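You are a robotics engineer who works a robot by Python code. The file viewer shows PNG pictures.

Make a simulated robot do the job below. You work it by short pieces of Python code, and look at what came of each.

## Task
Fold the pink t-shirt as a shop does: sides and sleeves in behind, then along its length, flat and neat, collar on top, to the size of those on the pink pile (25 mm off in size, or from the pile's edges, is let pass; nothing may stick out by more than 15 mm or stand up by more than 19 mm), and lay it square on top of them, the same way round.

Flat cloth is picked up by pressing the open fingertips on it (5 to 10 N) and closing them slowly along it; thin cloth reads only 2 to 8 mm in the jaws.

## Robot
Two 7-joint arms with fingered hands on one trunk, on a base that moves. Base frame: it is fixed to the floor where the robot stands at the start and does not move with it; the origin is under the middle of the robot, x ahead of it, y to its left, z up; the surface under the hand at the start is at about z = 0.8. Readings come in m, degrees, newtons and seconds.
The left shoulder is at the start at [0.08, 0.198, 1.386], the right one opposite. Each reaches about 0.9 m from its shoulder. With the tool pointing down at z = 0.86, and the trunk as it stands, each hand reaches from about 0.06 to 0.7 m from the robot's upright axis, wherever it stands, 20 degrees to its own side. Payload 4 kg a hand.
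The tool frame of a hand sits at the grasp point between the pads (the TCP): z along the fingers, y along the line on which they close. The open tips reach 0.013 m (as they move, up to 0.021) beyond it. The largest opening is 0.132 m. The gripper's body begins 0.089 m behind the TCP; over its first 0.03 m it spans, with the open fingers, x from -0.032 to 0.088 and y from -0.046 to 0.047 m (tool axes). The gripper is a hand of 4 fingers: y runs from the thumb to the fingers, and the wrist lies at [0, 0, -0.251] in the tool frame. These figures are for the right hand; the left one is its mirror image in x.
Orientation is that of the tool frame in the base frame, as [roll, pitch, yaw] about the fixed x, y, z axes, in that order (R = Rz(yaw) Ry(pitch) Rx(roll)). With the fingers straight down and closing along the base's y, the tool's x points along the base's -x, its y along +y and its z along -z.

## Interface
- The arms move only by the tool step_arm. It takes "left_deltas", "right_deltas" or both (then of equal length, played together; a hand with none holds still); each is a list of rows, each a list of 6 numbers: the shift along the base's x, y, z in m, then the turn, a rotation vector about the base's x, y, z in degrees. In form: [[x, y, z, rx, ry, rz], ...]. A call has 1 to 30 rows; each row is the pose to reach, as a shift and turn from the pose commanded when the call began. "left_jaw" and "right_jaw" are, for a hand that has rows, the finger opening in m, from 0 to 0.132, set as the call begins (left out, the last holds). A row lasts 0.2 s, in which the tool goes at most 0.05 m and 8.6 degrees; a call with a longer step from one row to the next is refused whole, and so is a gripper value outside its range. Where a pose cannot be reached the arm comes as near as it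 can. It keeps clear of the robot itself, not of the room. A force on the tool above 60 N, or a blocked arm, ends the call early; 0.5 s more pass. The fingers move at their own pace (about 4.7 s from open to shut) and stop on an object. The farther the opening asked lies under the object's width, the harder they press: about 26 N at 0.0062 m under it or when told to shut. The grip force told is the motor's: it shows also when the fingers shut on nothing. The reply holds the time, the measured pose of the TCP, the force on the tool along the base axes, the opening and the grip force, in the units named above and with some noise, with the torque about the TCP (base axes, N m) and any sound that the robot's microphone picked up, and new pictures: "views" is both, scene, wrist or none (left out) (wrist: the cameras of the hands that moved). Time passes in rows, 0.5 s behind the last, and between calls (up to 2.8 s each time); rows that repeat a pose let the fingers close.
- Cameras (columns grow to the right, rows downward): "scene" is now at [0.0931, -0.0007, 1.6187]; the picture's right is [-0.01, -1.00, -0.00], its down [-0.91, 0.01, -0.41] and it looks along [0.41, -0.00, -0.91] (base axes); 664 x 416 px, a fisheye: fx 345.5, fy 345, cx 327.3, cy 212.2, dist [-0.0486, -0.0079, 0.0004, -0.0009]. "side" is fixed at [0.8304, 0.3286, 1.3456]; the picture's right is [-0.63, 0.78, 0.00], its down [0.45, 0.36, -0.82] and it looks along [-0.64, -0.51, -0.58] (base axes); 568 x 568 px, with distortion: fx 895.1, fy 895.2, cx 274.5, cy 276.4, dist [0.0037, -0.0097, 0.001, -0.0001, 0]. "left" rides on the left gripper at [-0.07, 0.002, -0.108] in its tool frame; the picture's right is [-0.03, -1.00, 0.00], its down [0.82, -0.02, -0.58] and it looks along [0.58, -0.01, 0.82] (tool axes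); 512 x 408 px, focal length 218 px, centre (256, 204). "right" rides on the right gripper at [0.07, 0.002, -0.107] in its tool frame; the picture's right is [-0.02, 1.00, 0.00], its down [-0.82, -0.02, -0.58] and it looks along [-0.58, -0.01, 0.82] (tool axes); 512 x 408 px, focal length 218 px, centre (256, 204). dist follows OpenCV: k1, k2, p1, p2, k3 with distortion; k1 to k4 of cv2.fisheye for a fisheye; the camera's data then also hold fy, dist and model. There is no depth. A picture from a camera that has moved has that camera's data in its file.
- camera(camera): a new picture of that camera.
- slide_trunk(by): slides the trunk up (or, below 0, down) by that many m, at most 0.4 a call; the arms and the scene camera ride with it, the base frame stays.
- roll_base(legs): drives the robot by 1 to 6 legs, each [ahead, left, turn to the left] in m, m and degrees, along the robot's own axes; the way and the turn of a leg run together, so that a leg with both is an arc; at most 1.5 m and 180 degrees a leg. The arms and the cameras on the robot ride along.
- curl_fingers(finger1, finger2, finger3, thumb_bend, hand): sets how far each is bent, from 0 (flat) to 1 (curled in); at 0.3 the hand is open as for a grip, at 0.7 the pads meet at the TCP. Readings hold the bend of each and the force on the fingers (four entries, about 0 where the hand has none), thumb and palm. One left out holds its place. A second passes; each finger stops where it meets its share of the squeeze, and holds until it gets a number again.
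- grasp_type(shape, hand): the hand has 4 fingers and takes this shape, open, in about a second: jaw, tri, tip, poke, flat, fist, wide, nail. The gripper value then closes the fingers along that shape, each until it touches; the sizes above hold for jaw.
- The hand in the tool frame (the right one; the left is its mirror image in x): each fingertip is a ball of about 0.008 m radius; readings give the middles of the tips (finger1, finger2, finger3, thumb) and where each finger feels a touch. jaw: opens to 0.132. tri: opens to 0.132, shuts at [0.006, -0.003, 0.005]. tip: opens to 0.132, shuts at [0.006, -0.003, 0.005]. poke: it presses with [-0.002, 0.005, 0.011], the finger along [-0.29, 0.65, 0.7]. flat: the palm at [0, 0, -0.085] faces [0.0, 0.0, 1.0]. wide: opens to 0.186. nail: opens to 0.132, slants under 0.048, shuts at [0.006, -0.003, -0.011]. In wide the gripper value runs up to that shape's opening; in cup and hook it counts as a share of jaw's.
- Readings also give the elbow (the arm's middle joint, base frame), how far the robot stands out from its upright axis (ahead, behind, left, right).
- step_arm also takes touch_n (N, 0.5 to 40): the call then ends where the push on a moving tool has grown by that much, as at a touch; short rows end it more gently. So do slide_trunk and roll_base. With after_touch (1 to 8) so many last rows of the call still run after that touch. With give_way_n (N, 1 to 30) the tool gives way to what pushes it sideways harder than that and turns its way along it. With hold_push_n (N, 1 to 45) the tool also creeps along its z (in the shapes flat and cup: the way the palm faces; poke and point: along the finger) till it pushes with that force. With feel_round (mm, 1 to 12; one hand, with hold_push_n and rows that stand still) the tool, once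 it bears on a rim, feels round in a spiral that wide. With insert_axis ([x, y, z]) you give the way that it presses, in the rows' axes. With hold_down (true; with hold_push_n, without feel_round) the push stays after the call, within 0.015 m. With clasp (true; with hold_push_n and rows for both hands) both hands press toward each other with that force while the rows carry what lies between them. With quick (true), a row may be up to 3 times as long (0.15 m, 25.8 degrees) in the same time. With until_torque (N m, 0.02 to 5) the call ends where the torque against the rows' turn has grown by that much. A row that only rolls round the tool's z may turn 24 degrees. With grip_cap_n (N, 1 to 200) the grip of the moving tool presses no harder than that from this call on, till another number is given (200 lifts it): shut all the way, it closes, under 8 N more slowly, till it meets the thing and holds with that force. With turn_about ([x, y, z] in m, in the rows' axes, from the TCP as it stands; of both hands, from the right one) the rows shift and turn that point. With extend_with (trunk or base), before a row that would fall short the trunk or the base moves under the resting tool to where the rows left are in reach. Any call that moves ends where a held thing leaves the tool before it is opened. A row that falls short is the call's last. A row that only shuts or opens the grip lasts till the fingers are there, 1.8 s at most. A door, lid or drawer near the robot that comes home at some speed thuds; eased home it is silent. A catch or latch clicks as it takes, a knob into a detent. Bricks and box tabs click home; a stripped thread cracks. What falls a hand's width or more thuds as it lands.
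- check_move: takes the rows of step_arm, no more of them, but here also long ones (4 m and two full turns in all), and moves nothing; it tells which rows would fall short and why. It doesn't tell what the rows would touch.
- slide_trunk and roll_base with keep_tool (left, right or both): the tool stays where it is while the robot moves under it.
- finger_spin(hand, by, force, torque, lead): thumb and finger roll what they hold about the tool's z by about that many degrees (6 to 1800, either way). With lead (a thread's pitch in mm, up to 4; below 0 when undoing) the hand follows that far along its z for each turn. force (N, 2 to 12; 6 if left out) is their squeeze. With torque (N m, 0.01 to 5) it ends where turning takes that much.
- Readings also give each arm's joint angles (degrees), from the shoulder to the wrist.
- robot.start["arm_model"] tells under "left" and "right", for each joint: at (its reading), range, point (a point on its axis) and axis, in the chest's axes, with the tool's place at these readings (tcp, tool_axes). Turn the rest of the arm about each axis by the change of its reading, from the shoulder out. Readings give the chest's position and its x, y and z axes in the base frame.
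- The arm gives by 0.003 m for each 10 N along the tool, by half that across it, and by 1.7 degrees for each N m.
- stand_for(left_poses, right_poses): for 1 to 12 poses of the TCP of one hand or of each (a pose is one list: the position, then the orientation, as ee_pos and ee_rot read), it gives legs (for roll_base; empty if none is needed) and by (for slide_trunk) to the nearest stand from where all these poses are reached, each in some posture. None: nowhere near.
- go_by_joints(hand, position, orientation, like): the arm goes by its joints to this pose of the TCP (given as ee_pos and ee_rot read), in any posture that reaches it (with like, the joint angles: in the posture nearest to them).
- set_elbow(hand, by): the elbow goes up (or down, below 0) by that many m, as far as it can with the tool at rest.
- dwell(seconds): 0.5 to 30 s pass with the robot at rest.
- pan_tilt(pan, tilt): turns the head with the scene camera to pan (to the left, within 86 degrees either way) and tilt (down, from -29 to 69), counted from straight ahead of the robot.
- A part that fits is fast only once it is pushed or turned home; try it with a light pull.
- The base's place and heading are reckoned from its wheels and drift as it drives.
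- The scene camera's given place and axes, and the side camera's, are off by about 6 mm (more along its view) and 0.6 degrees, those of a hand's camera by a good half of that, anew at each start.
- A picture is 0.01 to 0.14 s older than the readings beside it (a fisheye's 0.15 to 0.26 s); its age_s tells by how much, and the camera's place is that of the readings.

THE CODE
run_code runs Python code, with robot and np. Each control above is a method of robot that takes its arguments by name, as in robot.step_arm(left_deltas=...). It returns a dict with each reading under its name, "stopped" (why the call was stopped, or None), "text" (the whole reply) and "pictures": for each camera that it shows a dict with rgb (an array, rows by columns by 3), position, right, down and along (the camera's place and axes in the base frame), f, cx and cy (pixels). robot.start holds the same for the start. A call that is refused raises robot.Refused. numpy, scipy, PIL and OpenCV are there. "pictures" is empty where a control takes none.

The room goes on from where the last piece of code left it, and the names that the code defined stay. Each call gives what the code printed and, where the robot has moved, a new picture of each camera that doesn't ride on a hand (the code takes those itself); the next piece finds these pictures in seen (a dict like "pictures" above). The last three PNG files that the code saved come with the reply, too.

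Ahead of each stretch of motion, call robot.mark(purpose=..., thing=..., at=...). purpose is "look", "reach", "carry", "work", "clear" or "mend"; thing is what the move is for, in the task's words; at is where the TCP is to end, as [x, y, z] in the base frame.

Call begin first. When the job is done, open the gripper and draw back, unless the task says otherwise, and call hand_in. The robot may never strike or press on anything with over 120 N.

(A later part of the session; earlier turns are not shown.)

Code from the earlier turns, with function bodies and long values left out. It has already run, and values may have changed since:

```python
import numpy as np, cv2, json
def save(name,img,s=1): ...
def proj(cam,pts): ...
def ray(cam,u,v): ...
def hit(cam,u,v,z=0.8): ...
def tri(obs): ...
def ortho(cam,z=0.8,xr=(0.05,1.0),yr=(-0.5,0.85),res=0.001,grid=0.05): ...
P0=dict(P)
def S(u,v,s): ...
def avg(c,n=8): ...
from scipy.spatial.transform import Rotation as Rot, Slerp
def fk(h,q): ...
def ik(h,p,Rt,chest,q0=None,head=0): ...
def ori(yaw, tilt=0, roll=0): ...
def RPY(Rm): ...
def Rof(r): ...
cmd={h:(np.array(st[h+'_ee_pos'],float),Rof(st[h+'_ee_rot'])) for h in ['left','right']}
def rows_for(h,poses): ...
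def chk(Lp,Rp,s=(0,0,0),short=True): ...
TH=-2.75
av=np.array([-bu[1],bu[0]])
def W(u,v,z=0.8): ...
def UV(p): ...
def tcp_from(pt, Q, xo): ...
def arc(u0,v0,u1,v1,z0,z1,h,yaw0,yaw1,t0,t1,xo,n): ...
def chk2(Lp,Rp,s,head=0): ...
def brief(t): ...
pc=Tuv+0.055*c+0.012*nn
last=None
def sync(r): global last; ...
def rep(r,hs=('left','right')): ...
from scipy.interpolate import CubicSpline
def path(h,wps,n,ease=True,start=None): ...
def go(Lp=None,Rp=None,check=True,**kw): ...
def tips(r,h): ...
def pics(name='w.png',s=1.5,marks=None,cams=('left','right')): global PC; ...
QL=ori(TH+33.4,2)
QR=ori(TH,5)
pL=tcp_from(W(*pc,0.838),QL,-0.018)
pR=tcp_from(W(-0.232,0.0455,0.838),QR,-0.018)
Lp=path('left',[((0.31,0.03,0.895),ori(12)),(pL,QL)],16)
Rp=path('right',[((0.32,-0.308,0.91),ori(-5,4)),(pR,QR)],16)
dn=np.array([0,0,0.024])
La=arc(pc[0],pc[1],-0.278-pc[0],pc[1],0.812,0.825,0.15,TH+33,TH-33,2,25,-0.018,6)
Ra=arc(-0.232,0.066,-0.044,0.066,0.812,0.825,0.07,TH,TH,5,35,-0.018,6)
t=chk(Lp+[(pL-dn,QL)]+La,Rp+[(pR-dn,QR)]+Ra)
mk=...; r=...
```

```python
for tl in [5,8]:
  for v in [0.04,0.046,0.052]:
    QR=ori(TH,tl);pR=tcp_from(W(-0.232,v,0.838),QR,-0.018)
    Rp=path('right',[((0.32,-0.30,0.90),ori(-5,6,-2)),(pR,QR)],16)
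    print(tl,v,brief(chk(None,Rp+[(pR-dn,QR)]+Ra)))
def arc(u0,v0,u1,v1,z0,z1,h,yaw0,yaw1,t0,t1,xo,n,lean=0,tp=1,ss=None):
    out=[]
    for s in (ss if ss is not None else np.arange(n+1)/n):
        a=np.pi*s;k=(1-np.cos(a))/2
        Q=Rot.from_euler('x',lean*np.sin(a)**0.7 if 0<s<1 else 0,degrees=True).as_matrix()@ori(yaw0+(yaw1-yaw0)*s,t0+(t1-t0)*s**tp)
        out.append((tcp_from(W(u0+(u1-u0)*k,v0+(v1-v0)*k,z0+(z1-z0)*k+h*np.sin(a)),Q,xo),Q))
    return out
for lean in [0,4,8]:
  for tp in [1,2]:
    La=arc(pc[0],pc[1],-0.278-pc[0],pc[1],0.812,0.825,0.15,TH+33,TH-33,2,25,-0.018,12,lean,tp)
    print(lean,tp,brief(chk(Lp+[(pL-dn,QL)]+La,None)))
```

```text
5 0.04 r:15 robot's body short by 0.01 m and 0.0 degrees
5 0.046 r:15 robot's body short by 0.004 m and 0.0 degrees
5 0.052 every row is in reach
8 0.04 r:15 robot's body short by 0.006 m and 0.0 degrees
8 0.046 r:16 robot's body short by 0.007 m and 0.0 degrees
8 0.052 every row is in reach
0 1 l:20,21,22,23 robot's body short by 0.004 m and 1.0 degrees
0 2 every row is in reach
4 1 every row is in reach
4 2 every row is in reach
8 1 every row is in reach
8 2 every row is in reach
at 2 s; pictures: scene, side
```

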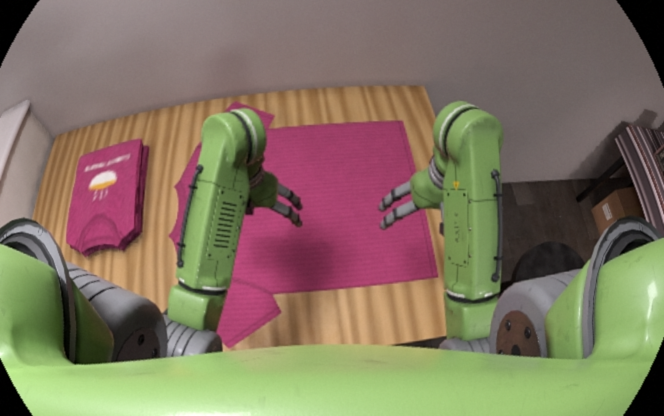

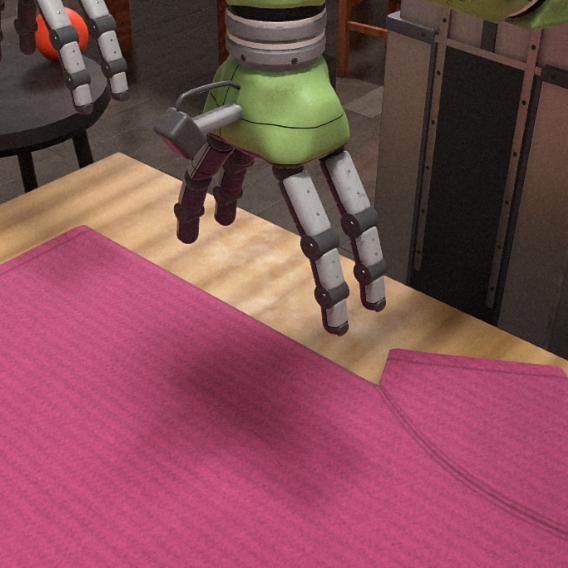

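```python
QR=ori(TH,5);pR=tcp_from(W(-0.232,0.052,0.838),QR,-0.018)
Rp=path('right',[((0.32,-0.30,0.90),ori(-5,6,-2)),(pR,QR)],16)
robot.mark(purpose='reach',thing='near sleeve cuff and hem corner of the pink t-shirt',at=[pL[0],pL[1],0.82])
r=go(Lp,Rp,left_jaw=0.046,right_jaw=0.046)
print(r['left_fingertips'],r['right_fingertips'])
mk={h:np.c_[tips(r,h)[:,:2],np.full(4,0.801)] for h in ['left','right']}
pics(marks=mk)
print(tips(r,'left'),tips(r,'right'))
```

```text
t 6.2 stopped None base [0.039, -0.0686, -7.0] chest [0.0396, -0.0717, 1.386]
  left [0.1891, 0.1005, 0.8441] [-179.8, -1.7, -149.4] F [0.5, 0.0, 0.0] w 0.0455 g 0.0 ff [0.0, 0.0, 0.0, 0.2, 0.0, 0.0] q [-3.4, -67.5, 24.1, 125.1, 150.6, 99.7, -79.7]
  right [0.2771, -0.3281, 0.848] [-179.7, -4.7, 177.3] F [0.4, 0.1, -0.9] w 0.0455 g 0.0 ff [0.0, 0.0, 0.1, 0.0, 0.1, 0.0] q [6.8, -45.3, 40.3, 101.9, 133.8, 126.9, 33.6]
[[-0.0183, 0.0295, 0.0049], [0.018, 0.0294, 0.0048], [0.0184, -0.0306, 0.0043], [-0.0177, -0.0314, 0.0061]] [[0.0181, 0.0298, 0.0056], [-0.018, 0.0299, 0.005], [-0.0178, -0.0295, 0.0057], [0.0179, -0.0307, 0.0048]]
[[0.1897 0.1351 0.8386]
 [0.1585 0.1166 0.8397]
 [0.1887 0.0647 0.8405]
 [0.2202 0.0824 0.8376]] [[ 0.26   -0.2975  0.8437]
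 [ 0.296  -0.2991  0.8414]
 [ 0.293  -0.3584  0.841 ]
 [ 0.2575 -0.3579  0.8448]]
at 6 s; pictures: scene, side, w.png
```

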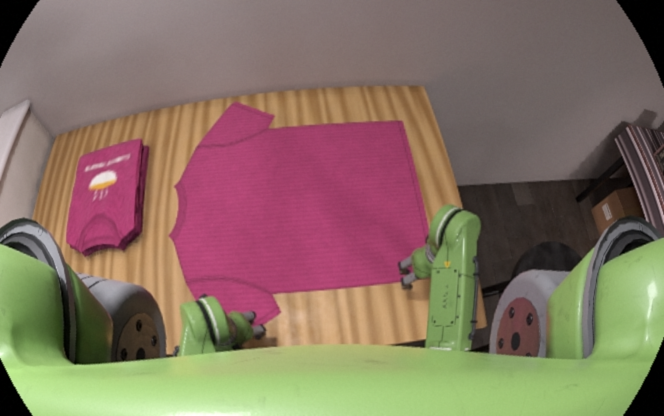

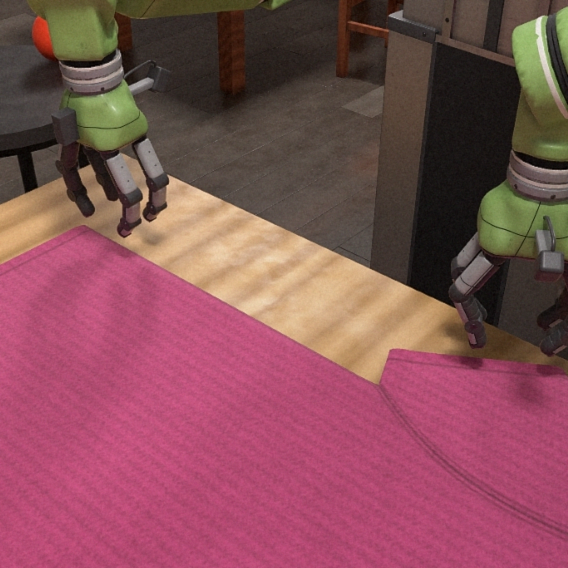

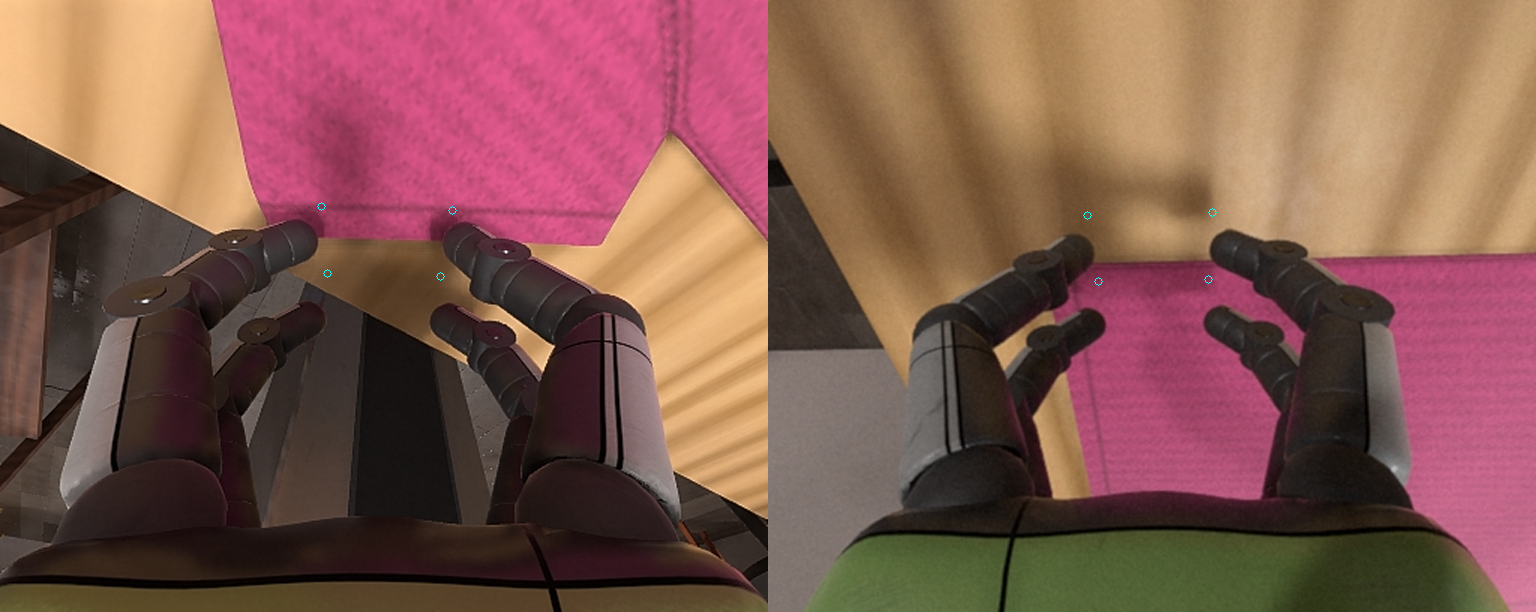

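```python
sc=avg('scene',6);P1=dict(scene=sc);save('o_scene.png',ortho(sc))
pL=tcp_from(W(*pc,0.8145),QL,-0.018);pR=tcp_from(W(-0.231,0.053,0.8145),QR,-0.018)
cmd['right']=(np.array(last['right_ee_pos']),Rof(last['right_ee_rot']))
r=go(path('left',[(pL,QL)],4),path('right',[(pR,QR)],4))
print(tips(r,'left')[:,2],tips(r,'right')[:,2])
z6=[[0.]*6]
r=robot.step_arm(left_deltas=z6*6,right_deltas=z6*6,hold_push_n=7)
sync(r);rep(r);print(r['text'][:300]);print(tips(r,'left'),tips(r,'right'))
pics()
```

```text
t 8.2 stopped None base [0.039, -0.0686, -7.0] chest [0.0399, -0.0719, 1.3823]
  left [0.1891, 0.1009, 0.8214] [-179.8, -1.7, -149.4] F [0.6, 0.7, 0.0] w 0.0455 g 0.1 ff [0.0, 0.1, 0.1, 0.1, 0.0, 0.0] q [-2.8, -61.4, 15.5, 126.3, 151.3, 98.0, -79.5]
  right [0.2808, -0.3333, 0.8209] [179.9, -5.1, 177.3] F [-1.7, -0.3, -0.5] w 0.0455 g 0.1 ff [0.0, 0.0, 0.0, 0.1, 0.0, 0.0] q [8.2, -41.1, 35.4, 99.8, 136.4, 123.0, 34.6]
[0.8159 0.817  0.8178 0.8149] [0.817  0.8144 0.8136 0.8177]
t 9.9 stopped None base [0.039, -0.0686, -7.0] chest [0.0388, -0.0719, 1.3823]
  left [0.1893, 0.1012, 0.8155] [-179.9, -1.4, -149.3] F [0.0, 2.5, 5.2] w 0.0465 g 0.1 ff [0.1, 0.0, 0.1, 0.1, 0.1, 0.0] q [-3.3, -60.7, 15.0, 125.3, 151.7, 96.7, -78.4]
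  right [0.2808, -0.3332, 0.817] [179.8, -4.6, 177.3] F [-0.4, -0.3, 5.1] w 0.0457 g 0.0 ff [0.0, 0.1, 0.0, 0.1, 0.0, 0.0] q [8.3, -40.8, 34.6, 99.8, 137.3, 121.5, 35.4]
clock: 9.9
left_ee_pos: [0.1893, 0.1012, 0.8155]
left_ee_rot: [-179.9, -1.4, -149.3]
left_force: [0.0, 2.5, 5.2]
left_mean force: [-0.02, 2.0, 2.94]
left_torque: [-0.32, -0.01, 0.31]
left_width: 0.0465
left_grip_force: 0.1
left_shape: jaw
left_bend: [0.57, 0.56, 0.56, 0.55]
left_finger forces: [0.1,
[[0.1899 0.1358 0.8101]
 [0.1587 0.1172 0.8111]
 [0.189  0.0654 0.8117]
 [0.2205 0.0832 0.8104]] [[ 0.2637 -0.3025  0.813 ]
 [ 0.2997 -0.3041  0.8107]
 [ 0.2967 -0.3635  0.8098]
 [ 0.2611 -0.363   0.8135]]
at 11 s; pictures: scene, side, o_scene.png, w.png
```

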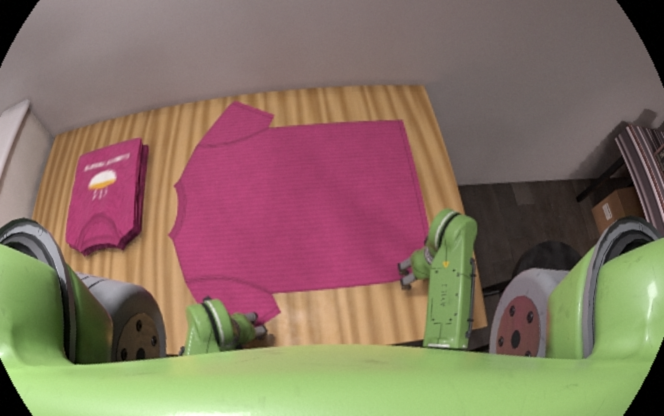

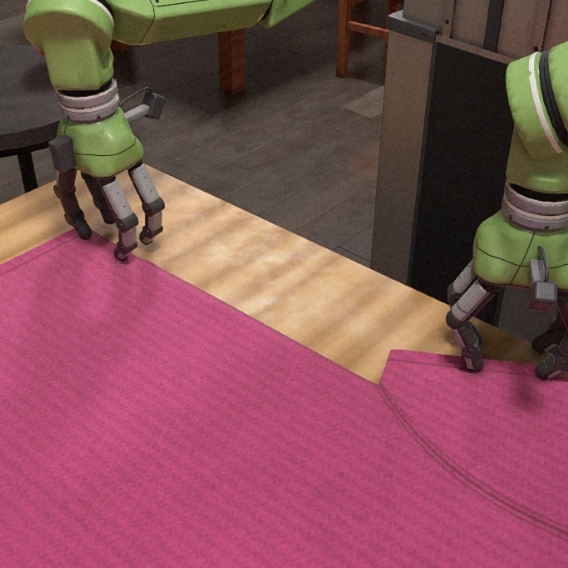

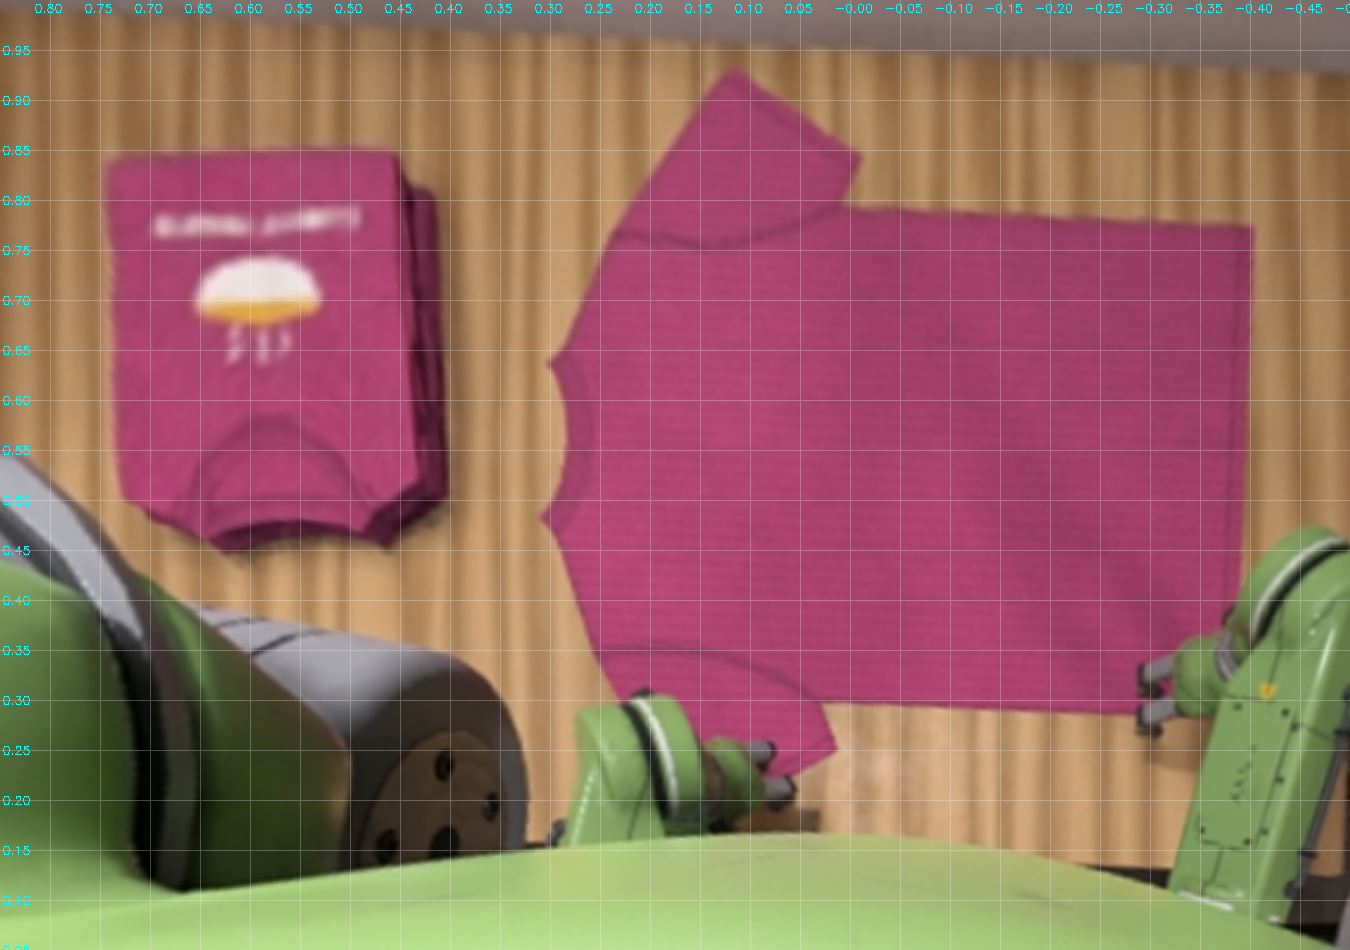

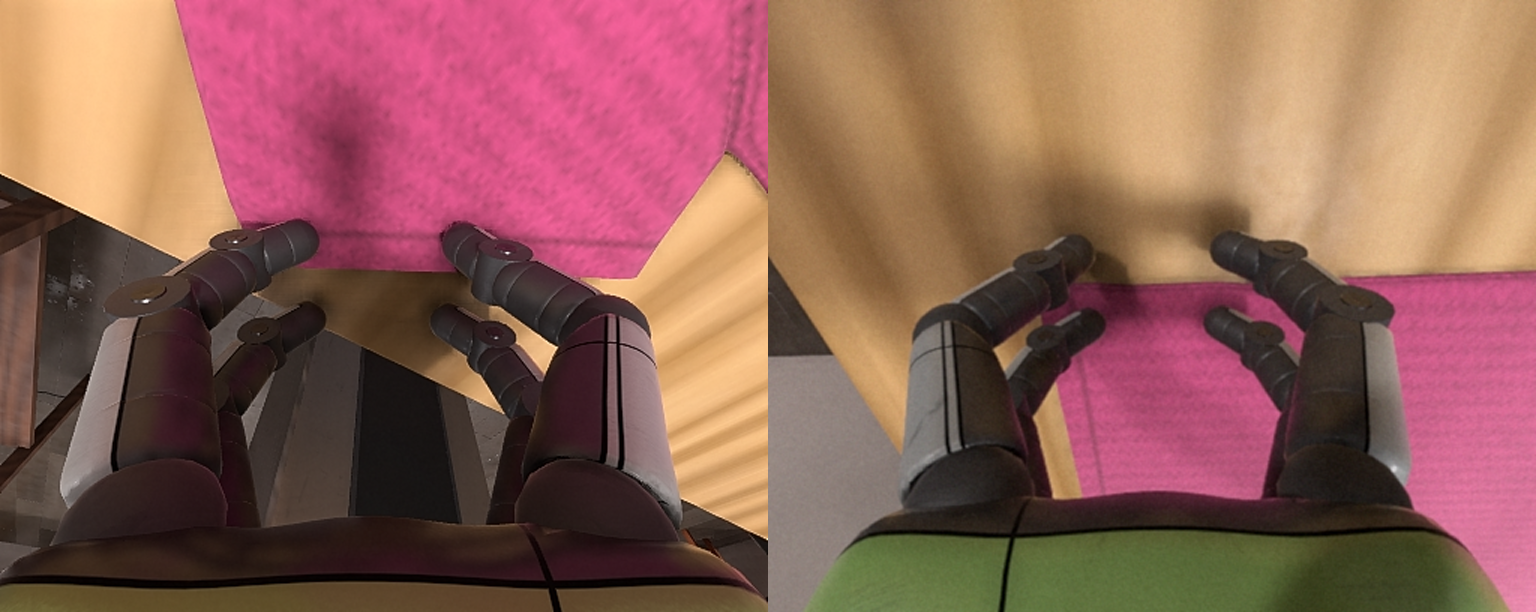

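```python
robot.mark(purpose='work',thing='pinch up the near cuff and hem corner of the pink t-shirt',at=list(map(float,last['left_ee_pos'])))
N=11
rr=[list(np.r_[av*0.020*min((i+1)/7,1),0,0,0,0]) for i in range(N)]
r=robot.step_arm(left_deltas=z6*N,right_deltas=rr,left_jaw=0,right_jaw=0,hold_push_n=8)
sync(r);rep(r);print(tips(r,'left'),tips(r,'right'))
pics()
```

```text
t 13.8 stopped None base [0.039, -0.0685, -7.0] chest [0.0386, -0.0713, 1.3823]
  left [0.1897, 0.1014, 0.8161] [-179.7, -1.3, -149.3] F [0.3, 2.8, 8.7] w 0.0 g 23.6 ff [0.0, 0.1, 0.0, 0.1, 0.0, 0.0] q [-3.4, -60.8, 15.0, 125.5, 151.8, 96.5, -78.2]
  right [0.2821, -0.3127, 0.8162] [179.8, -4.6, 177.4] F [-0.7, 0.9, 6.4] w 0.0 g 24.9 ff [0.0, 0.0, 0.1, 0.0, 0.1, 0.0] q [3.0, -40.9, 33.7, 100.6, 137.9, 121.3, 40.8]
[[0.2017 0.116  0.8105]
 [0.1708 0.0975 0.8092]
 [0.1778 0.087  0.8095]
 [0.2104 0.1013 0.8099]] [[ 0.2635 -0.3044  0.8104]
 [ 0.2996 -0.3055  0.8112]
 [ 0.2992 -0.3227  0.8113]
 [ 0.2633 -0.3147  0.812 ]]
at 15 s; pictures: scene, side, w.png
```

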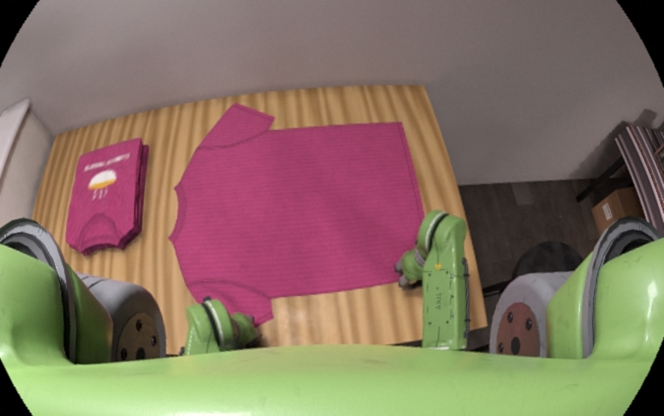

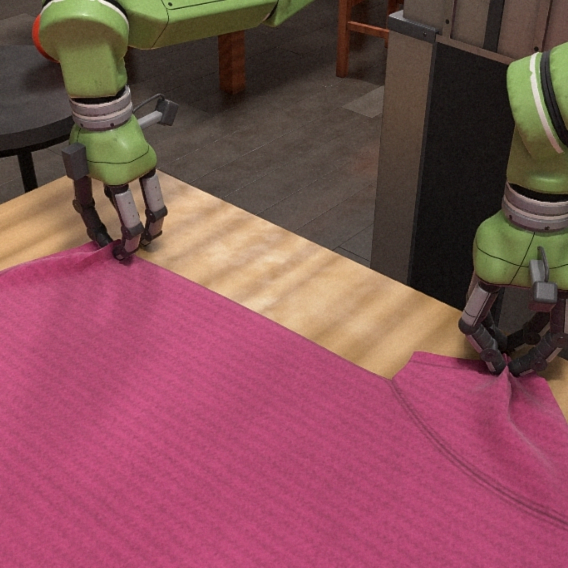

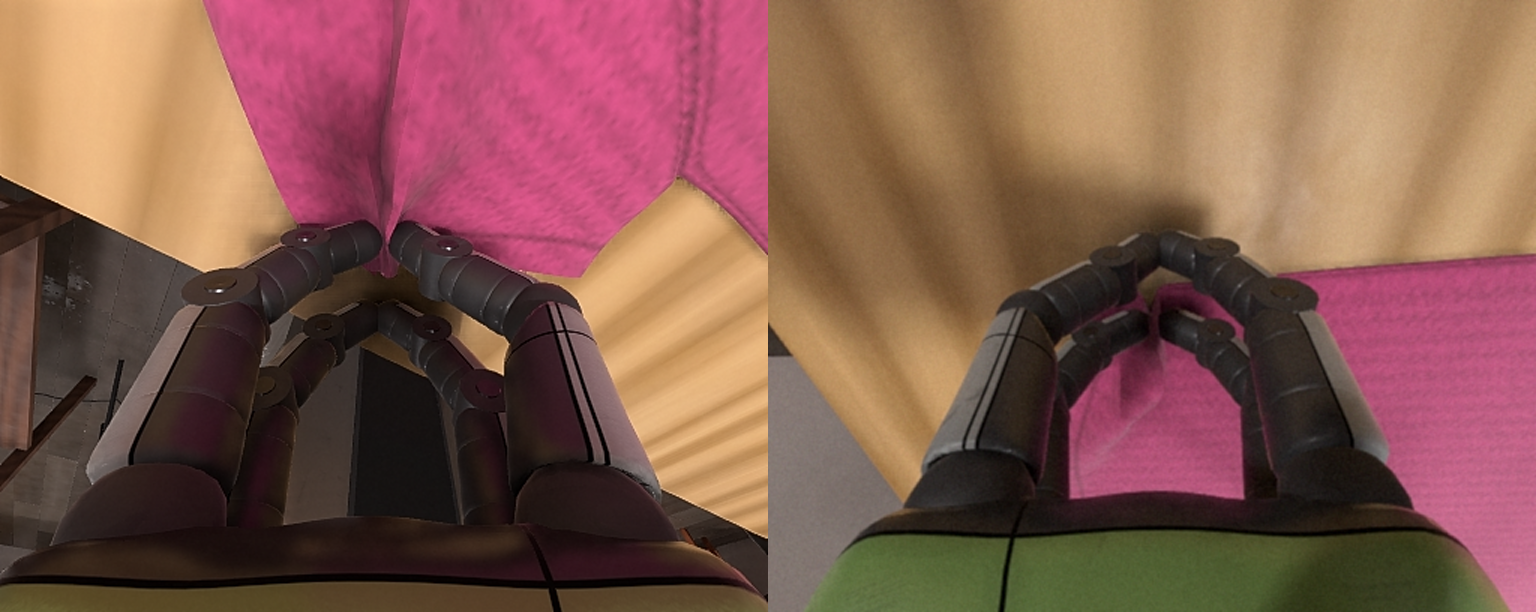

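```python
tl=tips(last,'left');tr=tips(last,'right')
uL=UV((tl[0]+tl[3])/2);uR=UV((tr[1]+tr[2])/2);print(uL,uR)
E=0.136
def mkarc(ss):
    La=arc(uL[0],uL[1],-2*E-0.005-uL[0],uL[1],0.810,0.826,0.155,TH+33.4,TH-33.4,2,25,-0.018,0,4,1.3,ss)
    Ra=arc(uR[0],uR[1],-2*E-0.005-uR[0],uR[1],0.810,0.826,0.072,TH,TH,5,38,-0.018,0,0,1,ss)
    return La,Ra
La,Ra=mkarc(np.arange(1,29)/28)
print(chk(La,Ra))
robot.mark(purpose='work',thing='fold the near side and sleeve of the pink t-shirt in',at=La[-1][0].tolist())
r=go(La[:15],Ra[:15])
pics()
```

```text
[-0.3439  0.4907] [-0.2303  0.073 ]
every row is in reach
t 21.8 stopped None base [0.039, -0.0686, -7.0] chest [0.0418, -0.0721, 1.3855]
  left [0.418, 0.0974, 0.9783] [175.8, -13.4, 175.9] F [-1.4, 1.2, 0.4] w 0.0 g 25.8 ff [0.0, 0.0, 0.0, 0.1, 0.0, 0.0] q [0.3, -45.6, 92.5, 57.9, 101.0, 164.7, -164.3]
  right [0.3866, -0.3192, 0.8991] [-179.9, -23.3, 176.8] F [-1.0, -0.8, -0.1] w 0.0 g 25.6 ff [0.0, 0.0, 0.0, 0.0, 0.0, 0.1] q [-0.3, -21.5, 68.0, 48.6, 103.5, 164.5, 11.1]
at 23 s; pictures: scene, side, w.png
```

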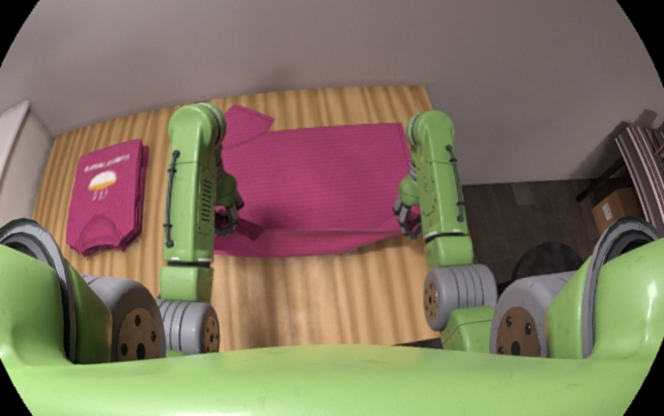

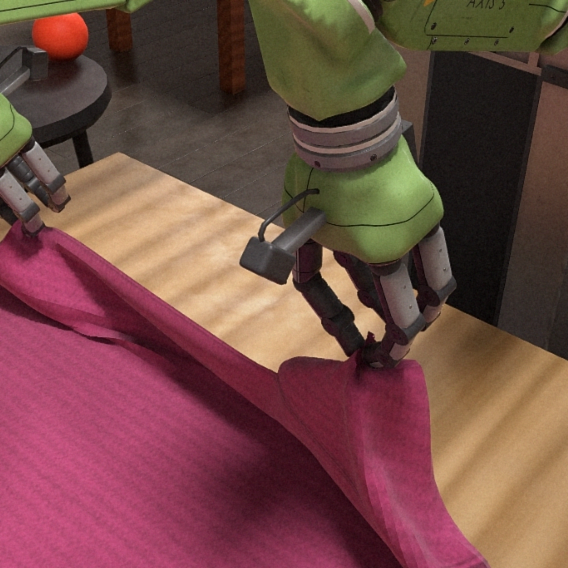

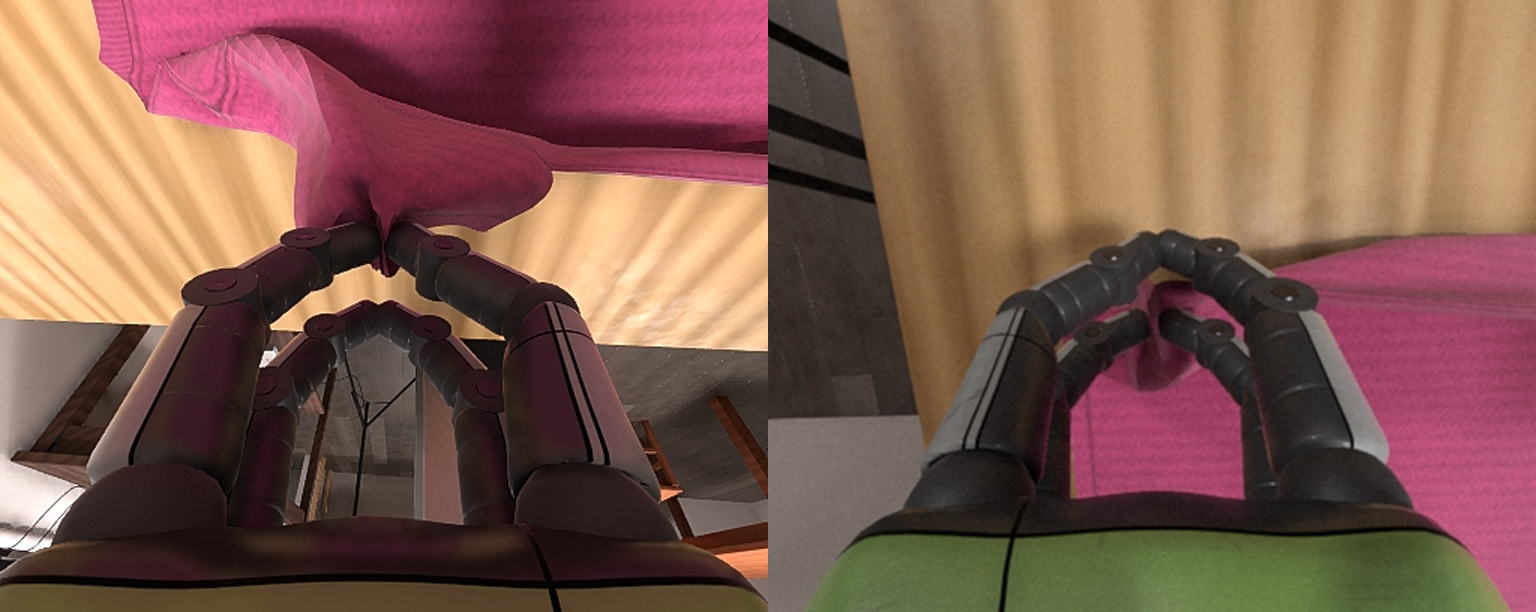

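```python
robot.mark(purpose='work',thing='fold the near side and sleeve of the pink t-shirt in',at=La[-1][0].tolist())
r=go(La[15:],Ra[15:])
pics()
sc=avg('scene',4);save('o_scene.png',ortho(sc,xr=(0.2,1.0),yr=(-0.5,0.4),res=0.0008))
```

```text
t 27.1 stopped None base [0.039, -0.0686, -7.0] chest [0.0446, -0.0725, 1.3843]
  left [0.6073, 0.0964, 0.8334] [179.9, -25.4, 144.1] F [-0.3, 1.0, 0.4] w 0.0 g 25.7 ff [0.0, 0.1, 0.1, 0.1, 0.0, 0.0] q [-1.3, 45.6, 9.6, 14.8, 131.3, 113.2, -152.9]
  right [0.4719, -0.3239, 0.8379] [-179.9, -38.5, 177.0] F [1.1, 0.7, 0.8] w 0.0 g 26.1 ff [0.0, 0.0, 0.1, 0.0, 0.1, 0.0] q [-1.4, 39.1, 13.4, 16.3, 126.6, 136.6, 35.8]
at 30 s; pictures: scene, side, w.png, o_scene.png
```

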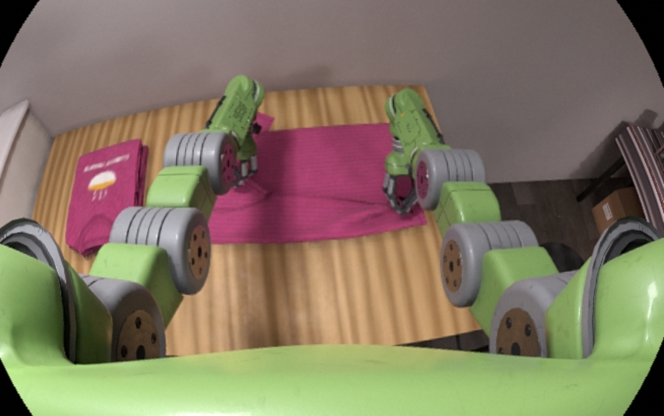

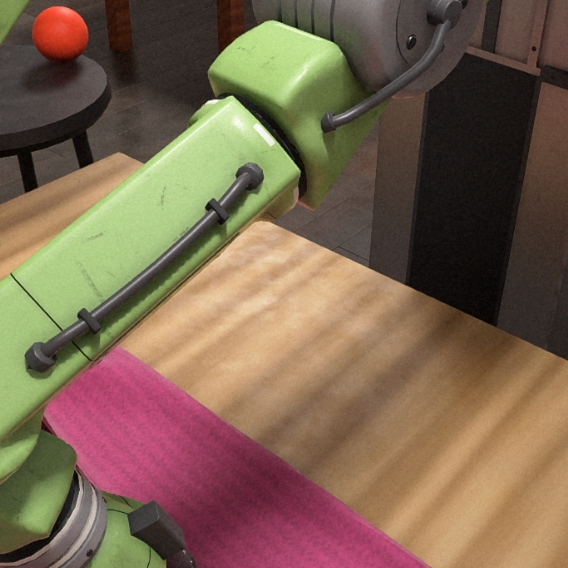

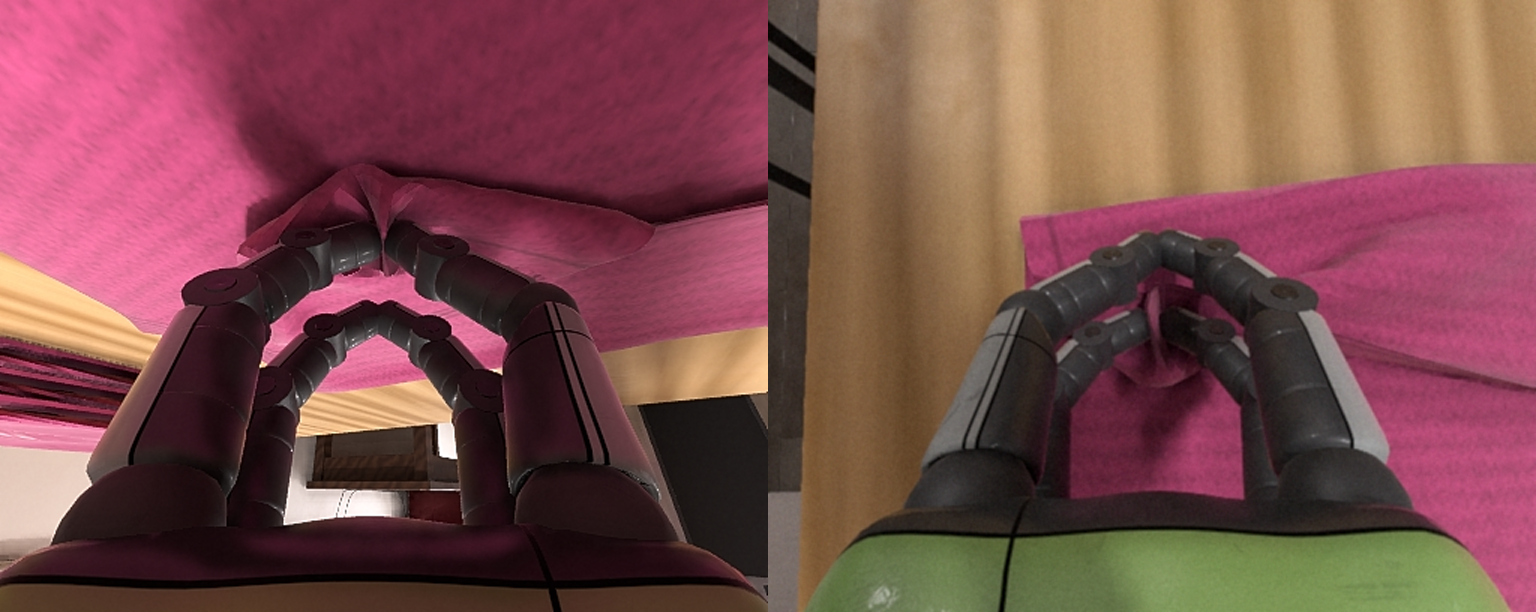

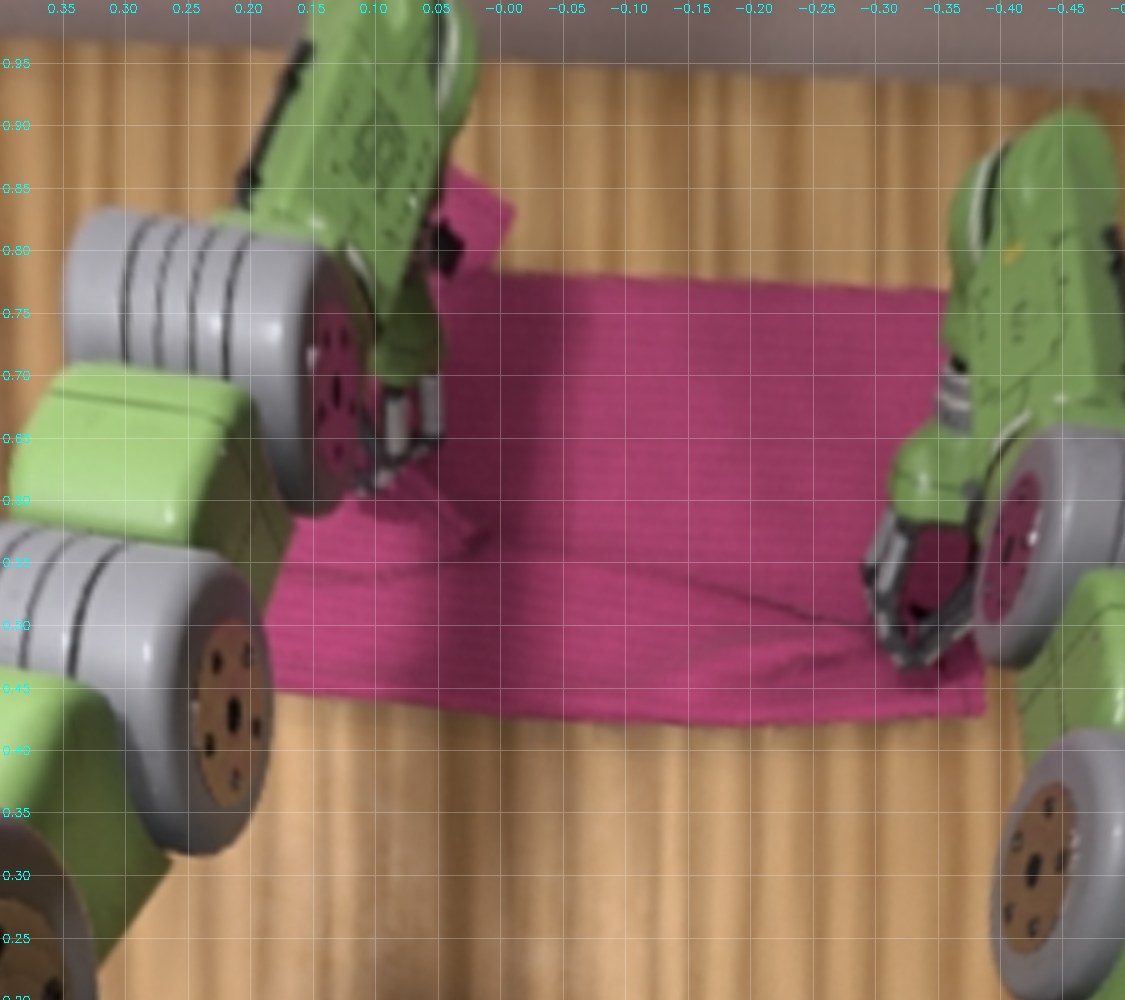

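```python
def pinkmask(rgb):
    f=rgb.astype(np.float32)+1
    return (f[...,2]/f[...,1]>1.15)&(f[...,0]/f[...,1]>1.5)
def pinkness(rgb):
    f=rgb.astype(np.float32)+4
    return (f[...,2]-f[...,1])/(f.sum(-1))
def edge_u(cam,v,u0,u1,z=0.802):
    us=np.linspace(u0,u1,int(abs(u1-u0)/0.0005));pts=np.array([W(u,v,z) for u in us])
    uv=np.nan_to_num(proj(cam,pts),nan=-10).astype(np.float32)
    val=cv2.remap(pinkness(cam['rgb']),uv[None,:,0],uv[None,:,1],cv2.INTER_LINEAR,borderValue=-1)[0]
    i=np.argmax(val>0.015)
    return us[i] if i>0 and val[i-1]>-0.9 else np.nan
sd=avg('side',2)
for v in [0.01,0.05,0.1,0.15,0.2,0.25,0.3,0.35,0.4,0.45,0.5,0.55]:
    print(v,'orig scene %.4f side %.4f | now scene %.4f side %.4f rightcam %.4f | far edge orig %.4f now %.4f'%(edge_u(P1['scene'],v,-0.3,-0.2),edge_u(P0['side'],v,-0.3,-0.2),edge_u(sc,v,-0.2,0),edge_u(sd,v,-0.2,0),edge_u(PC['right'],v,-0.2,0),edge_u(P1['scene'],v,0.3,0.2),edge_u(sc,v,0.3,0.2)))
save('z.png',cv2.resize(PC['left']['rgb'][80:300,:],None,fx=3,fy=3,interpolation=cv2.INTER_CUBIC))
save('z2.png',cv2.resize(PC['right']['rgb'][80:330,130:],None,fx=3.5,fy=3.5,interpolation=cv2.INTER_CUBIC))
```

```text
0.01 orig scene nan side -0.2389 | now scene -0.0977 side nan rightcam -0.1013 | far edge orig 0.2424 now nan
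0.05 orig scene nan side -0.2389 | now scene -0.1018 side nan rightcam -0.1053 | far edge orig 0.2444 now nan
0.1 orig scene -0.2455 side -0.2394 | now scene -0.1078 side nan rightcam -0.1103 | far edge orig 0.2449 now 0.2359
0.15 orig scene -0.2460 side -0.2394 | now scene -0.1128 side nan rightcam -0.1148 | far edge orig 0.2444 now 0.2359
0.2 orig scene -0.2460 side -0.2399 | now scene -0.1168 side -0.1233 rightcam -0.1208 | far edge orig 0.2439 now 0.2359
0.25 orig scene -0.2465 side -0.2404 | now scene -0.1178 side -0.1223 rightcam -0.1218 | far edge orig 0.2449 now 0.2359
0.3 orig scene -0.2470 side -0.2404 | now scene -0.1193 side -0.1203 rightcam nan | far edge orig 0.2444 now 0.2354
0.35 orig scene -0.2470 side -0.2409 | now scene -0.1183 side -0.1183 rightcam nan | far edge orig 0.2455 now 0.2338
0.4 orig scene -0.2960 side nan | now scene -0.1173 side -0.1178 rightcam nan | far edge orig 0.2444 now 0.2328
0.45 orig scene nan side nan | now scene -0.1123 side -0.1158 rightcam nan | far edge orig nan now nan
0.5 orig scene -0.2899 side nan | now scene -0.1103 side -0.1133 rightcam nan | far edge orig nan now nan
0.55 orig scene -0.2652 side nan | now scene -0.1078 side -0.1103 rightcam nan | far edge orig nan now 0.2081
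at 32 s; pictures: z.png, z2.png
```

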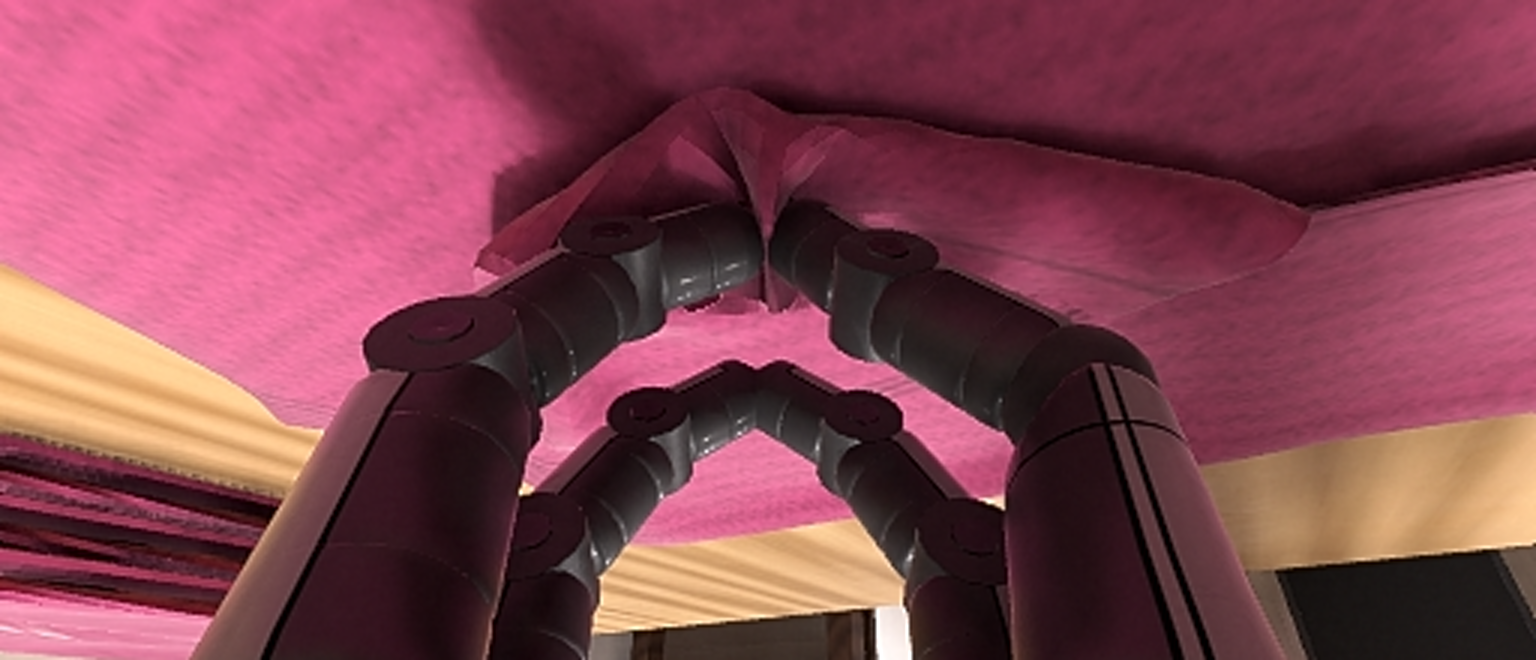

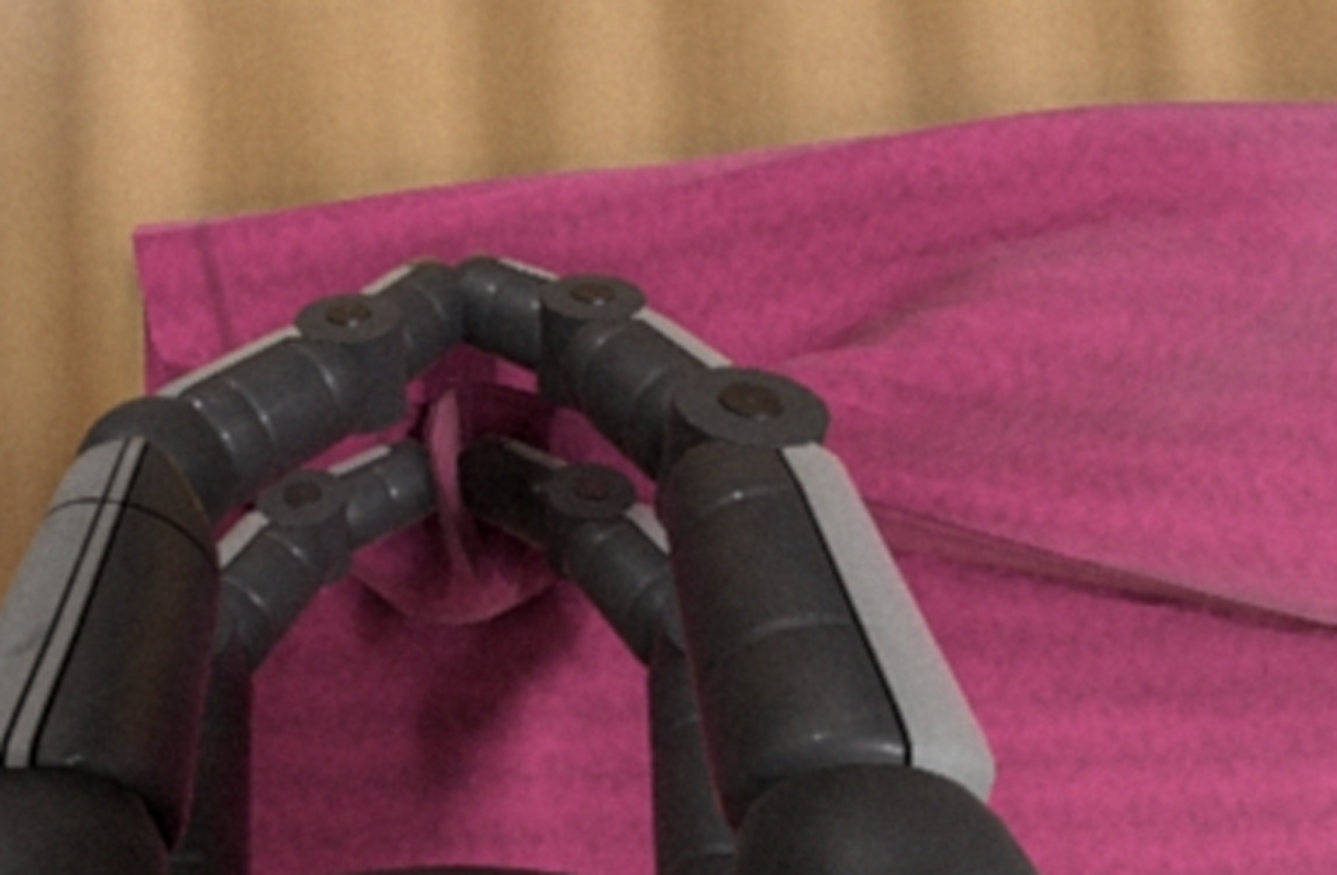

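```python
def pp(u,v,z,yaw,tilt,xo=-0.018,lean=0):
    Q=Rot.from_euler('x',lean,degrees=True).as_matrix()@ori(yaw,tilt);return (tcp_from(W(u,v,z),Q,xo),Q)
Lp=path('left',[pp(0.025,0.491,0.885,TH-28,23),pp(-0.05,0.491,0.925,TH-18,20)],10)
Rp=path('right',[pp(-0.075,0.072,0.858,TH,36),pp(-0.132,0.070,0.857,TH,36)],10)
robot.mark(purpose='mend',thing='fold line of the near side of the pink t-shirt',at=Lp[-1][0].tolist())
r=go(Lp,Rp)
pics()
def survey(vs=(0.01,0.05,0.1,0.2,0.3,0.4,0.5,0.55,0.6,0.65),n=4):
    global sc,sd
    sc=avg('scene',n);sd=avg('side',1)
    for v in vs: print(v,'near scene %.4f side %.4f | far %.4f'%(edge_u(sc,v,-0.25,0),edge_u(sd,v,-0.25,0),edge_u(sc,v,0.3,0.05)))
    save('o_scene.png',ortho(sc,xr=(0.2,1.0),yr=(-0.5,0.4),res=0.0008))
survey()
```

```text
t 35.8 stopped None base [0.039, -0.0686, -7.0] chest [0.043, -0.0722, 1.3884]
  left [0.4851, 0.1, 0.933] [-179.9, -20.6, 159.2] F [-1.6, 1.7, 1.0] w 0.0 g 26.0 ff [0.0, 0.0, 0.0, 0.0, 0.0, 0.1] q [1.0, -17.6, 85.0, 24.3, 116.7, 145.1, -163.7]
  right [0.3848, -0.3224, 0.87] [-179.8, -36.5, 176.8] F [0.6, 1.2, -0.5] w 0.0 g 26.2 ff [0.0, 0.0, 0.1, 0.1, 0.1, 0.0] q [-0.4, -5.3, 65.7, 18.1, 112.9, 153.2, 21.6]
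0.01 near scene nan side -0.1844 | far nan
0.05 near scene -0.1373 side -0.1764 | far 0.2359
0.1 near scene -0.1258 side -0.1633 | far 0.2364
0.2 near scene -0.1313 side -0.1433 | far 0.2354
0.3 near scene -0.1353 side -0.1403 | far 0.2354
0.4 near scene -0.1242 side -0.1994 | far 0.2344
0.5 near scene -0.1162 side -0.1162 | far nan
0.55 near scene -0.1092 side -0.1112 | far nan
0.6 near scene nan side nan | far nan
0.65 near scene -0.1618 side nan | far nan
at 39 s; pictures: scene, side, w.png, o_scene.png
```

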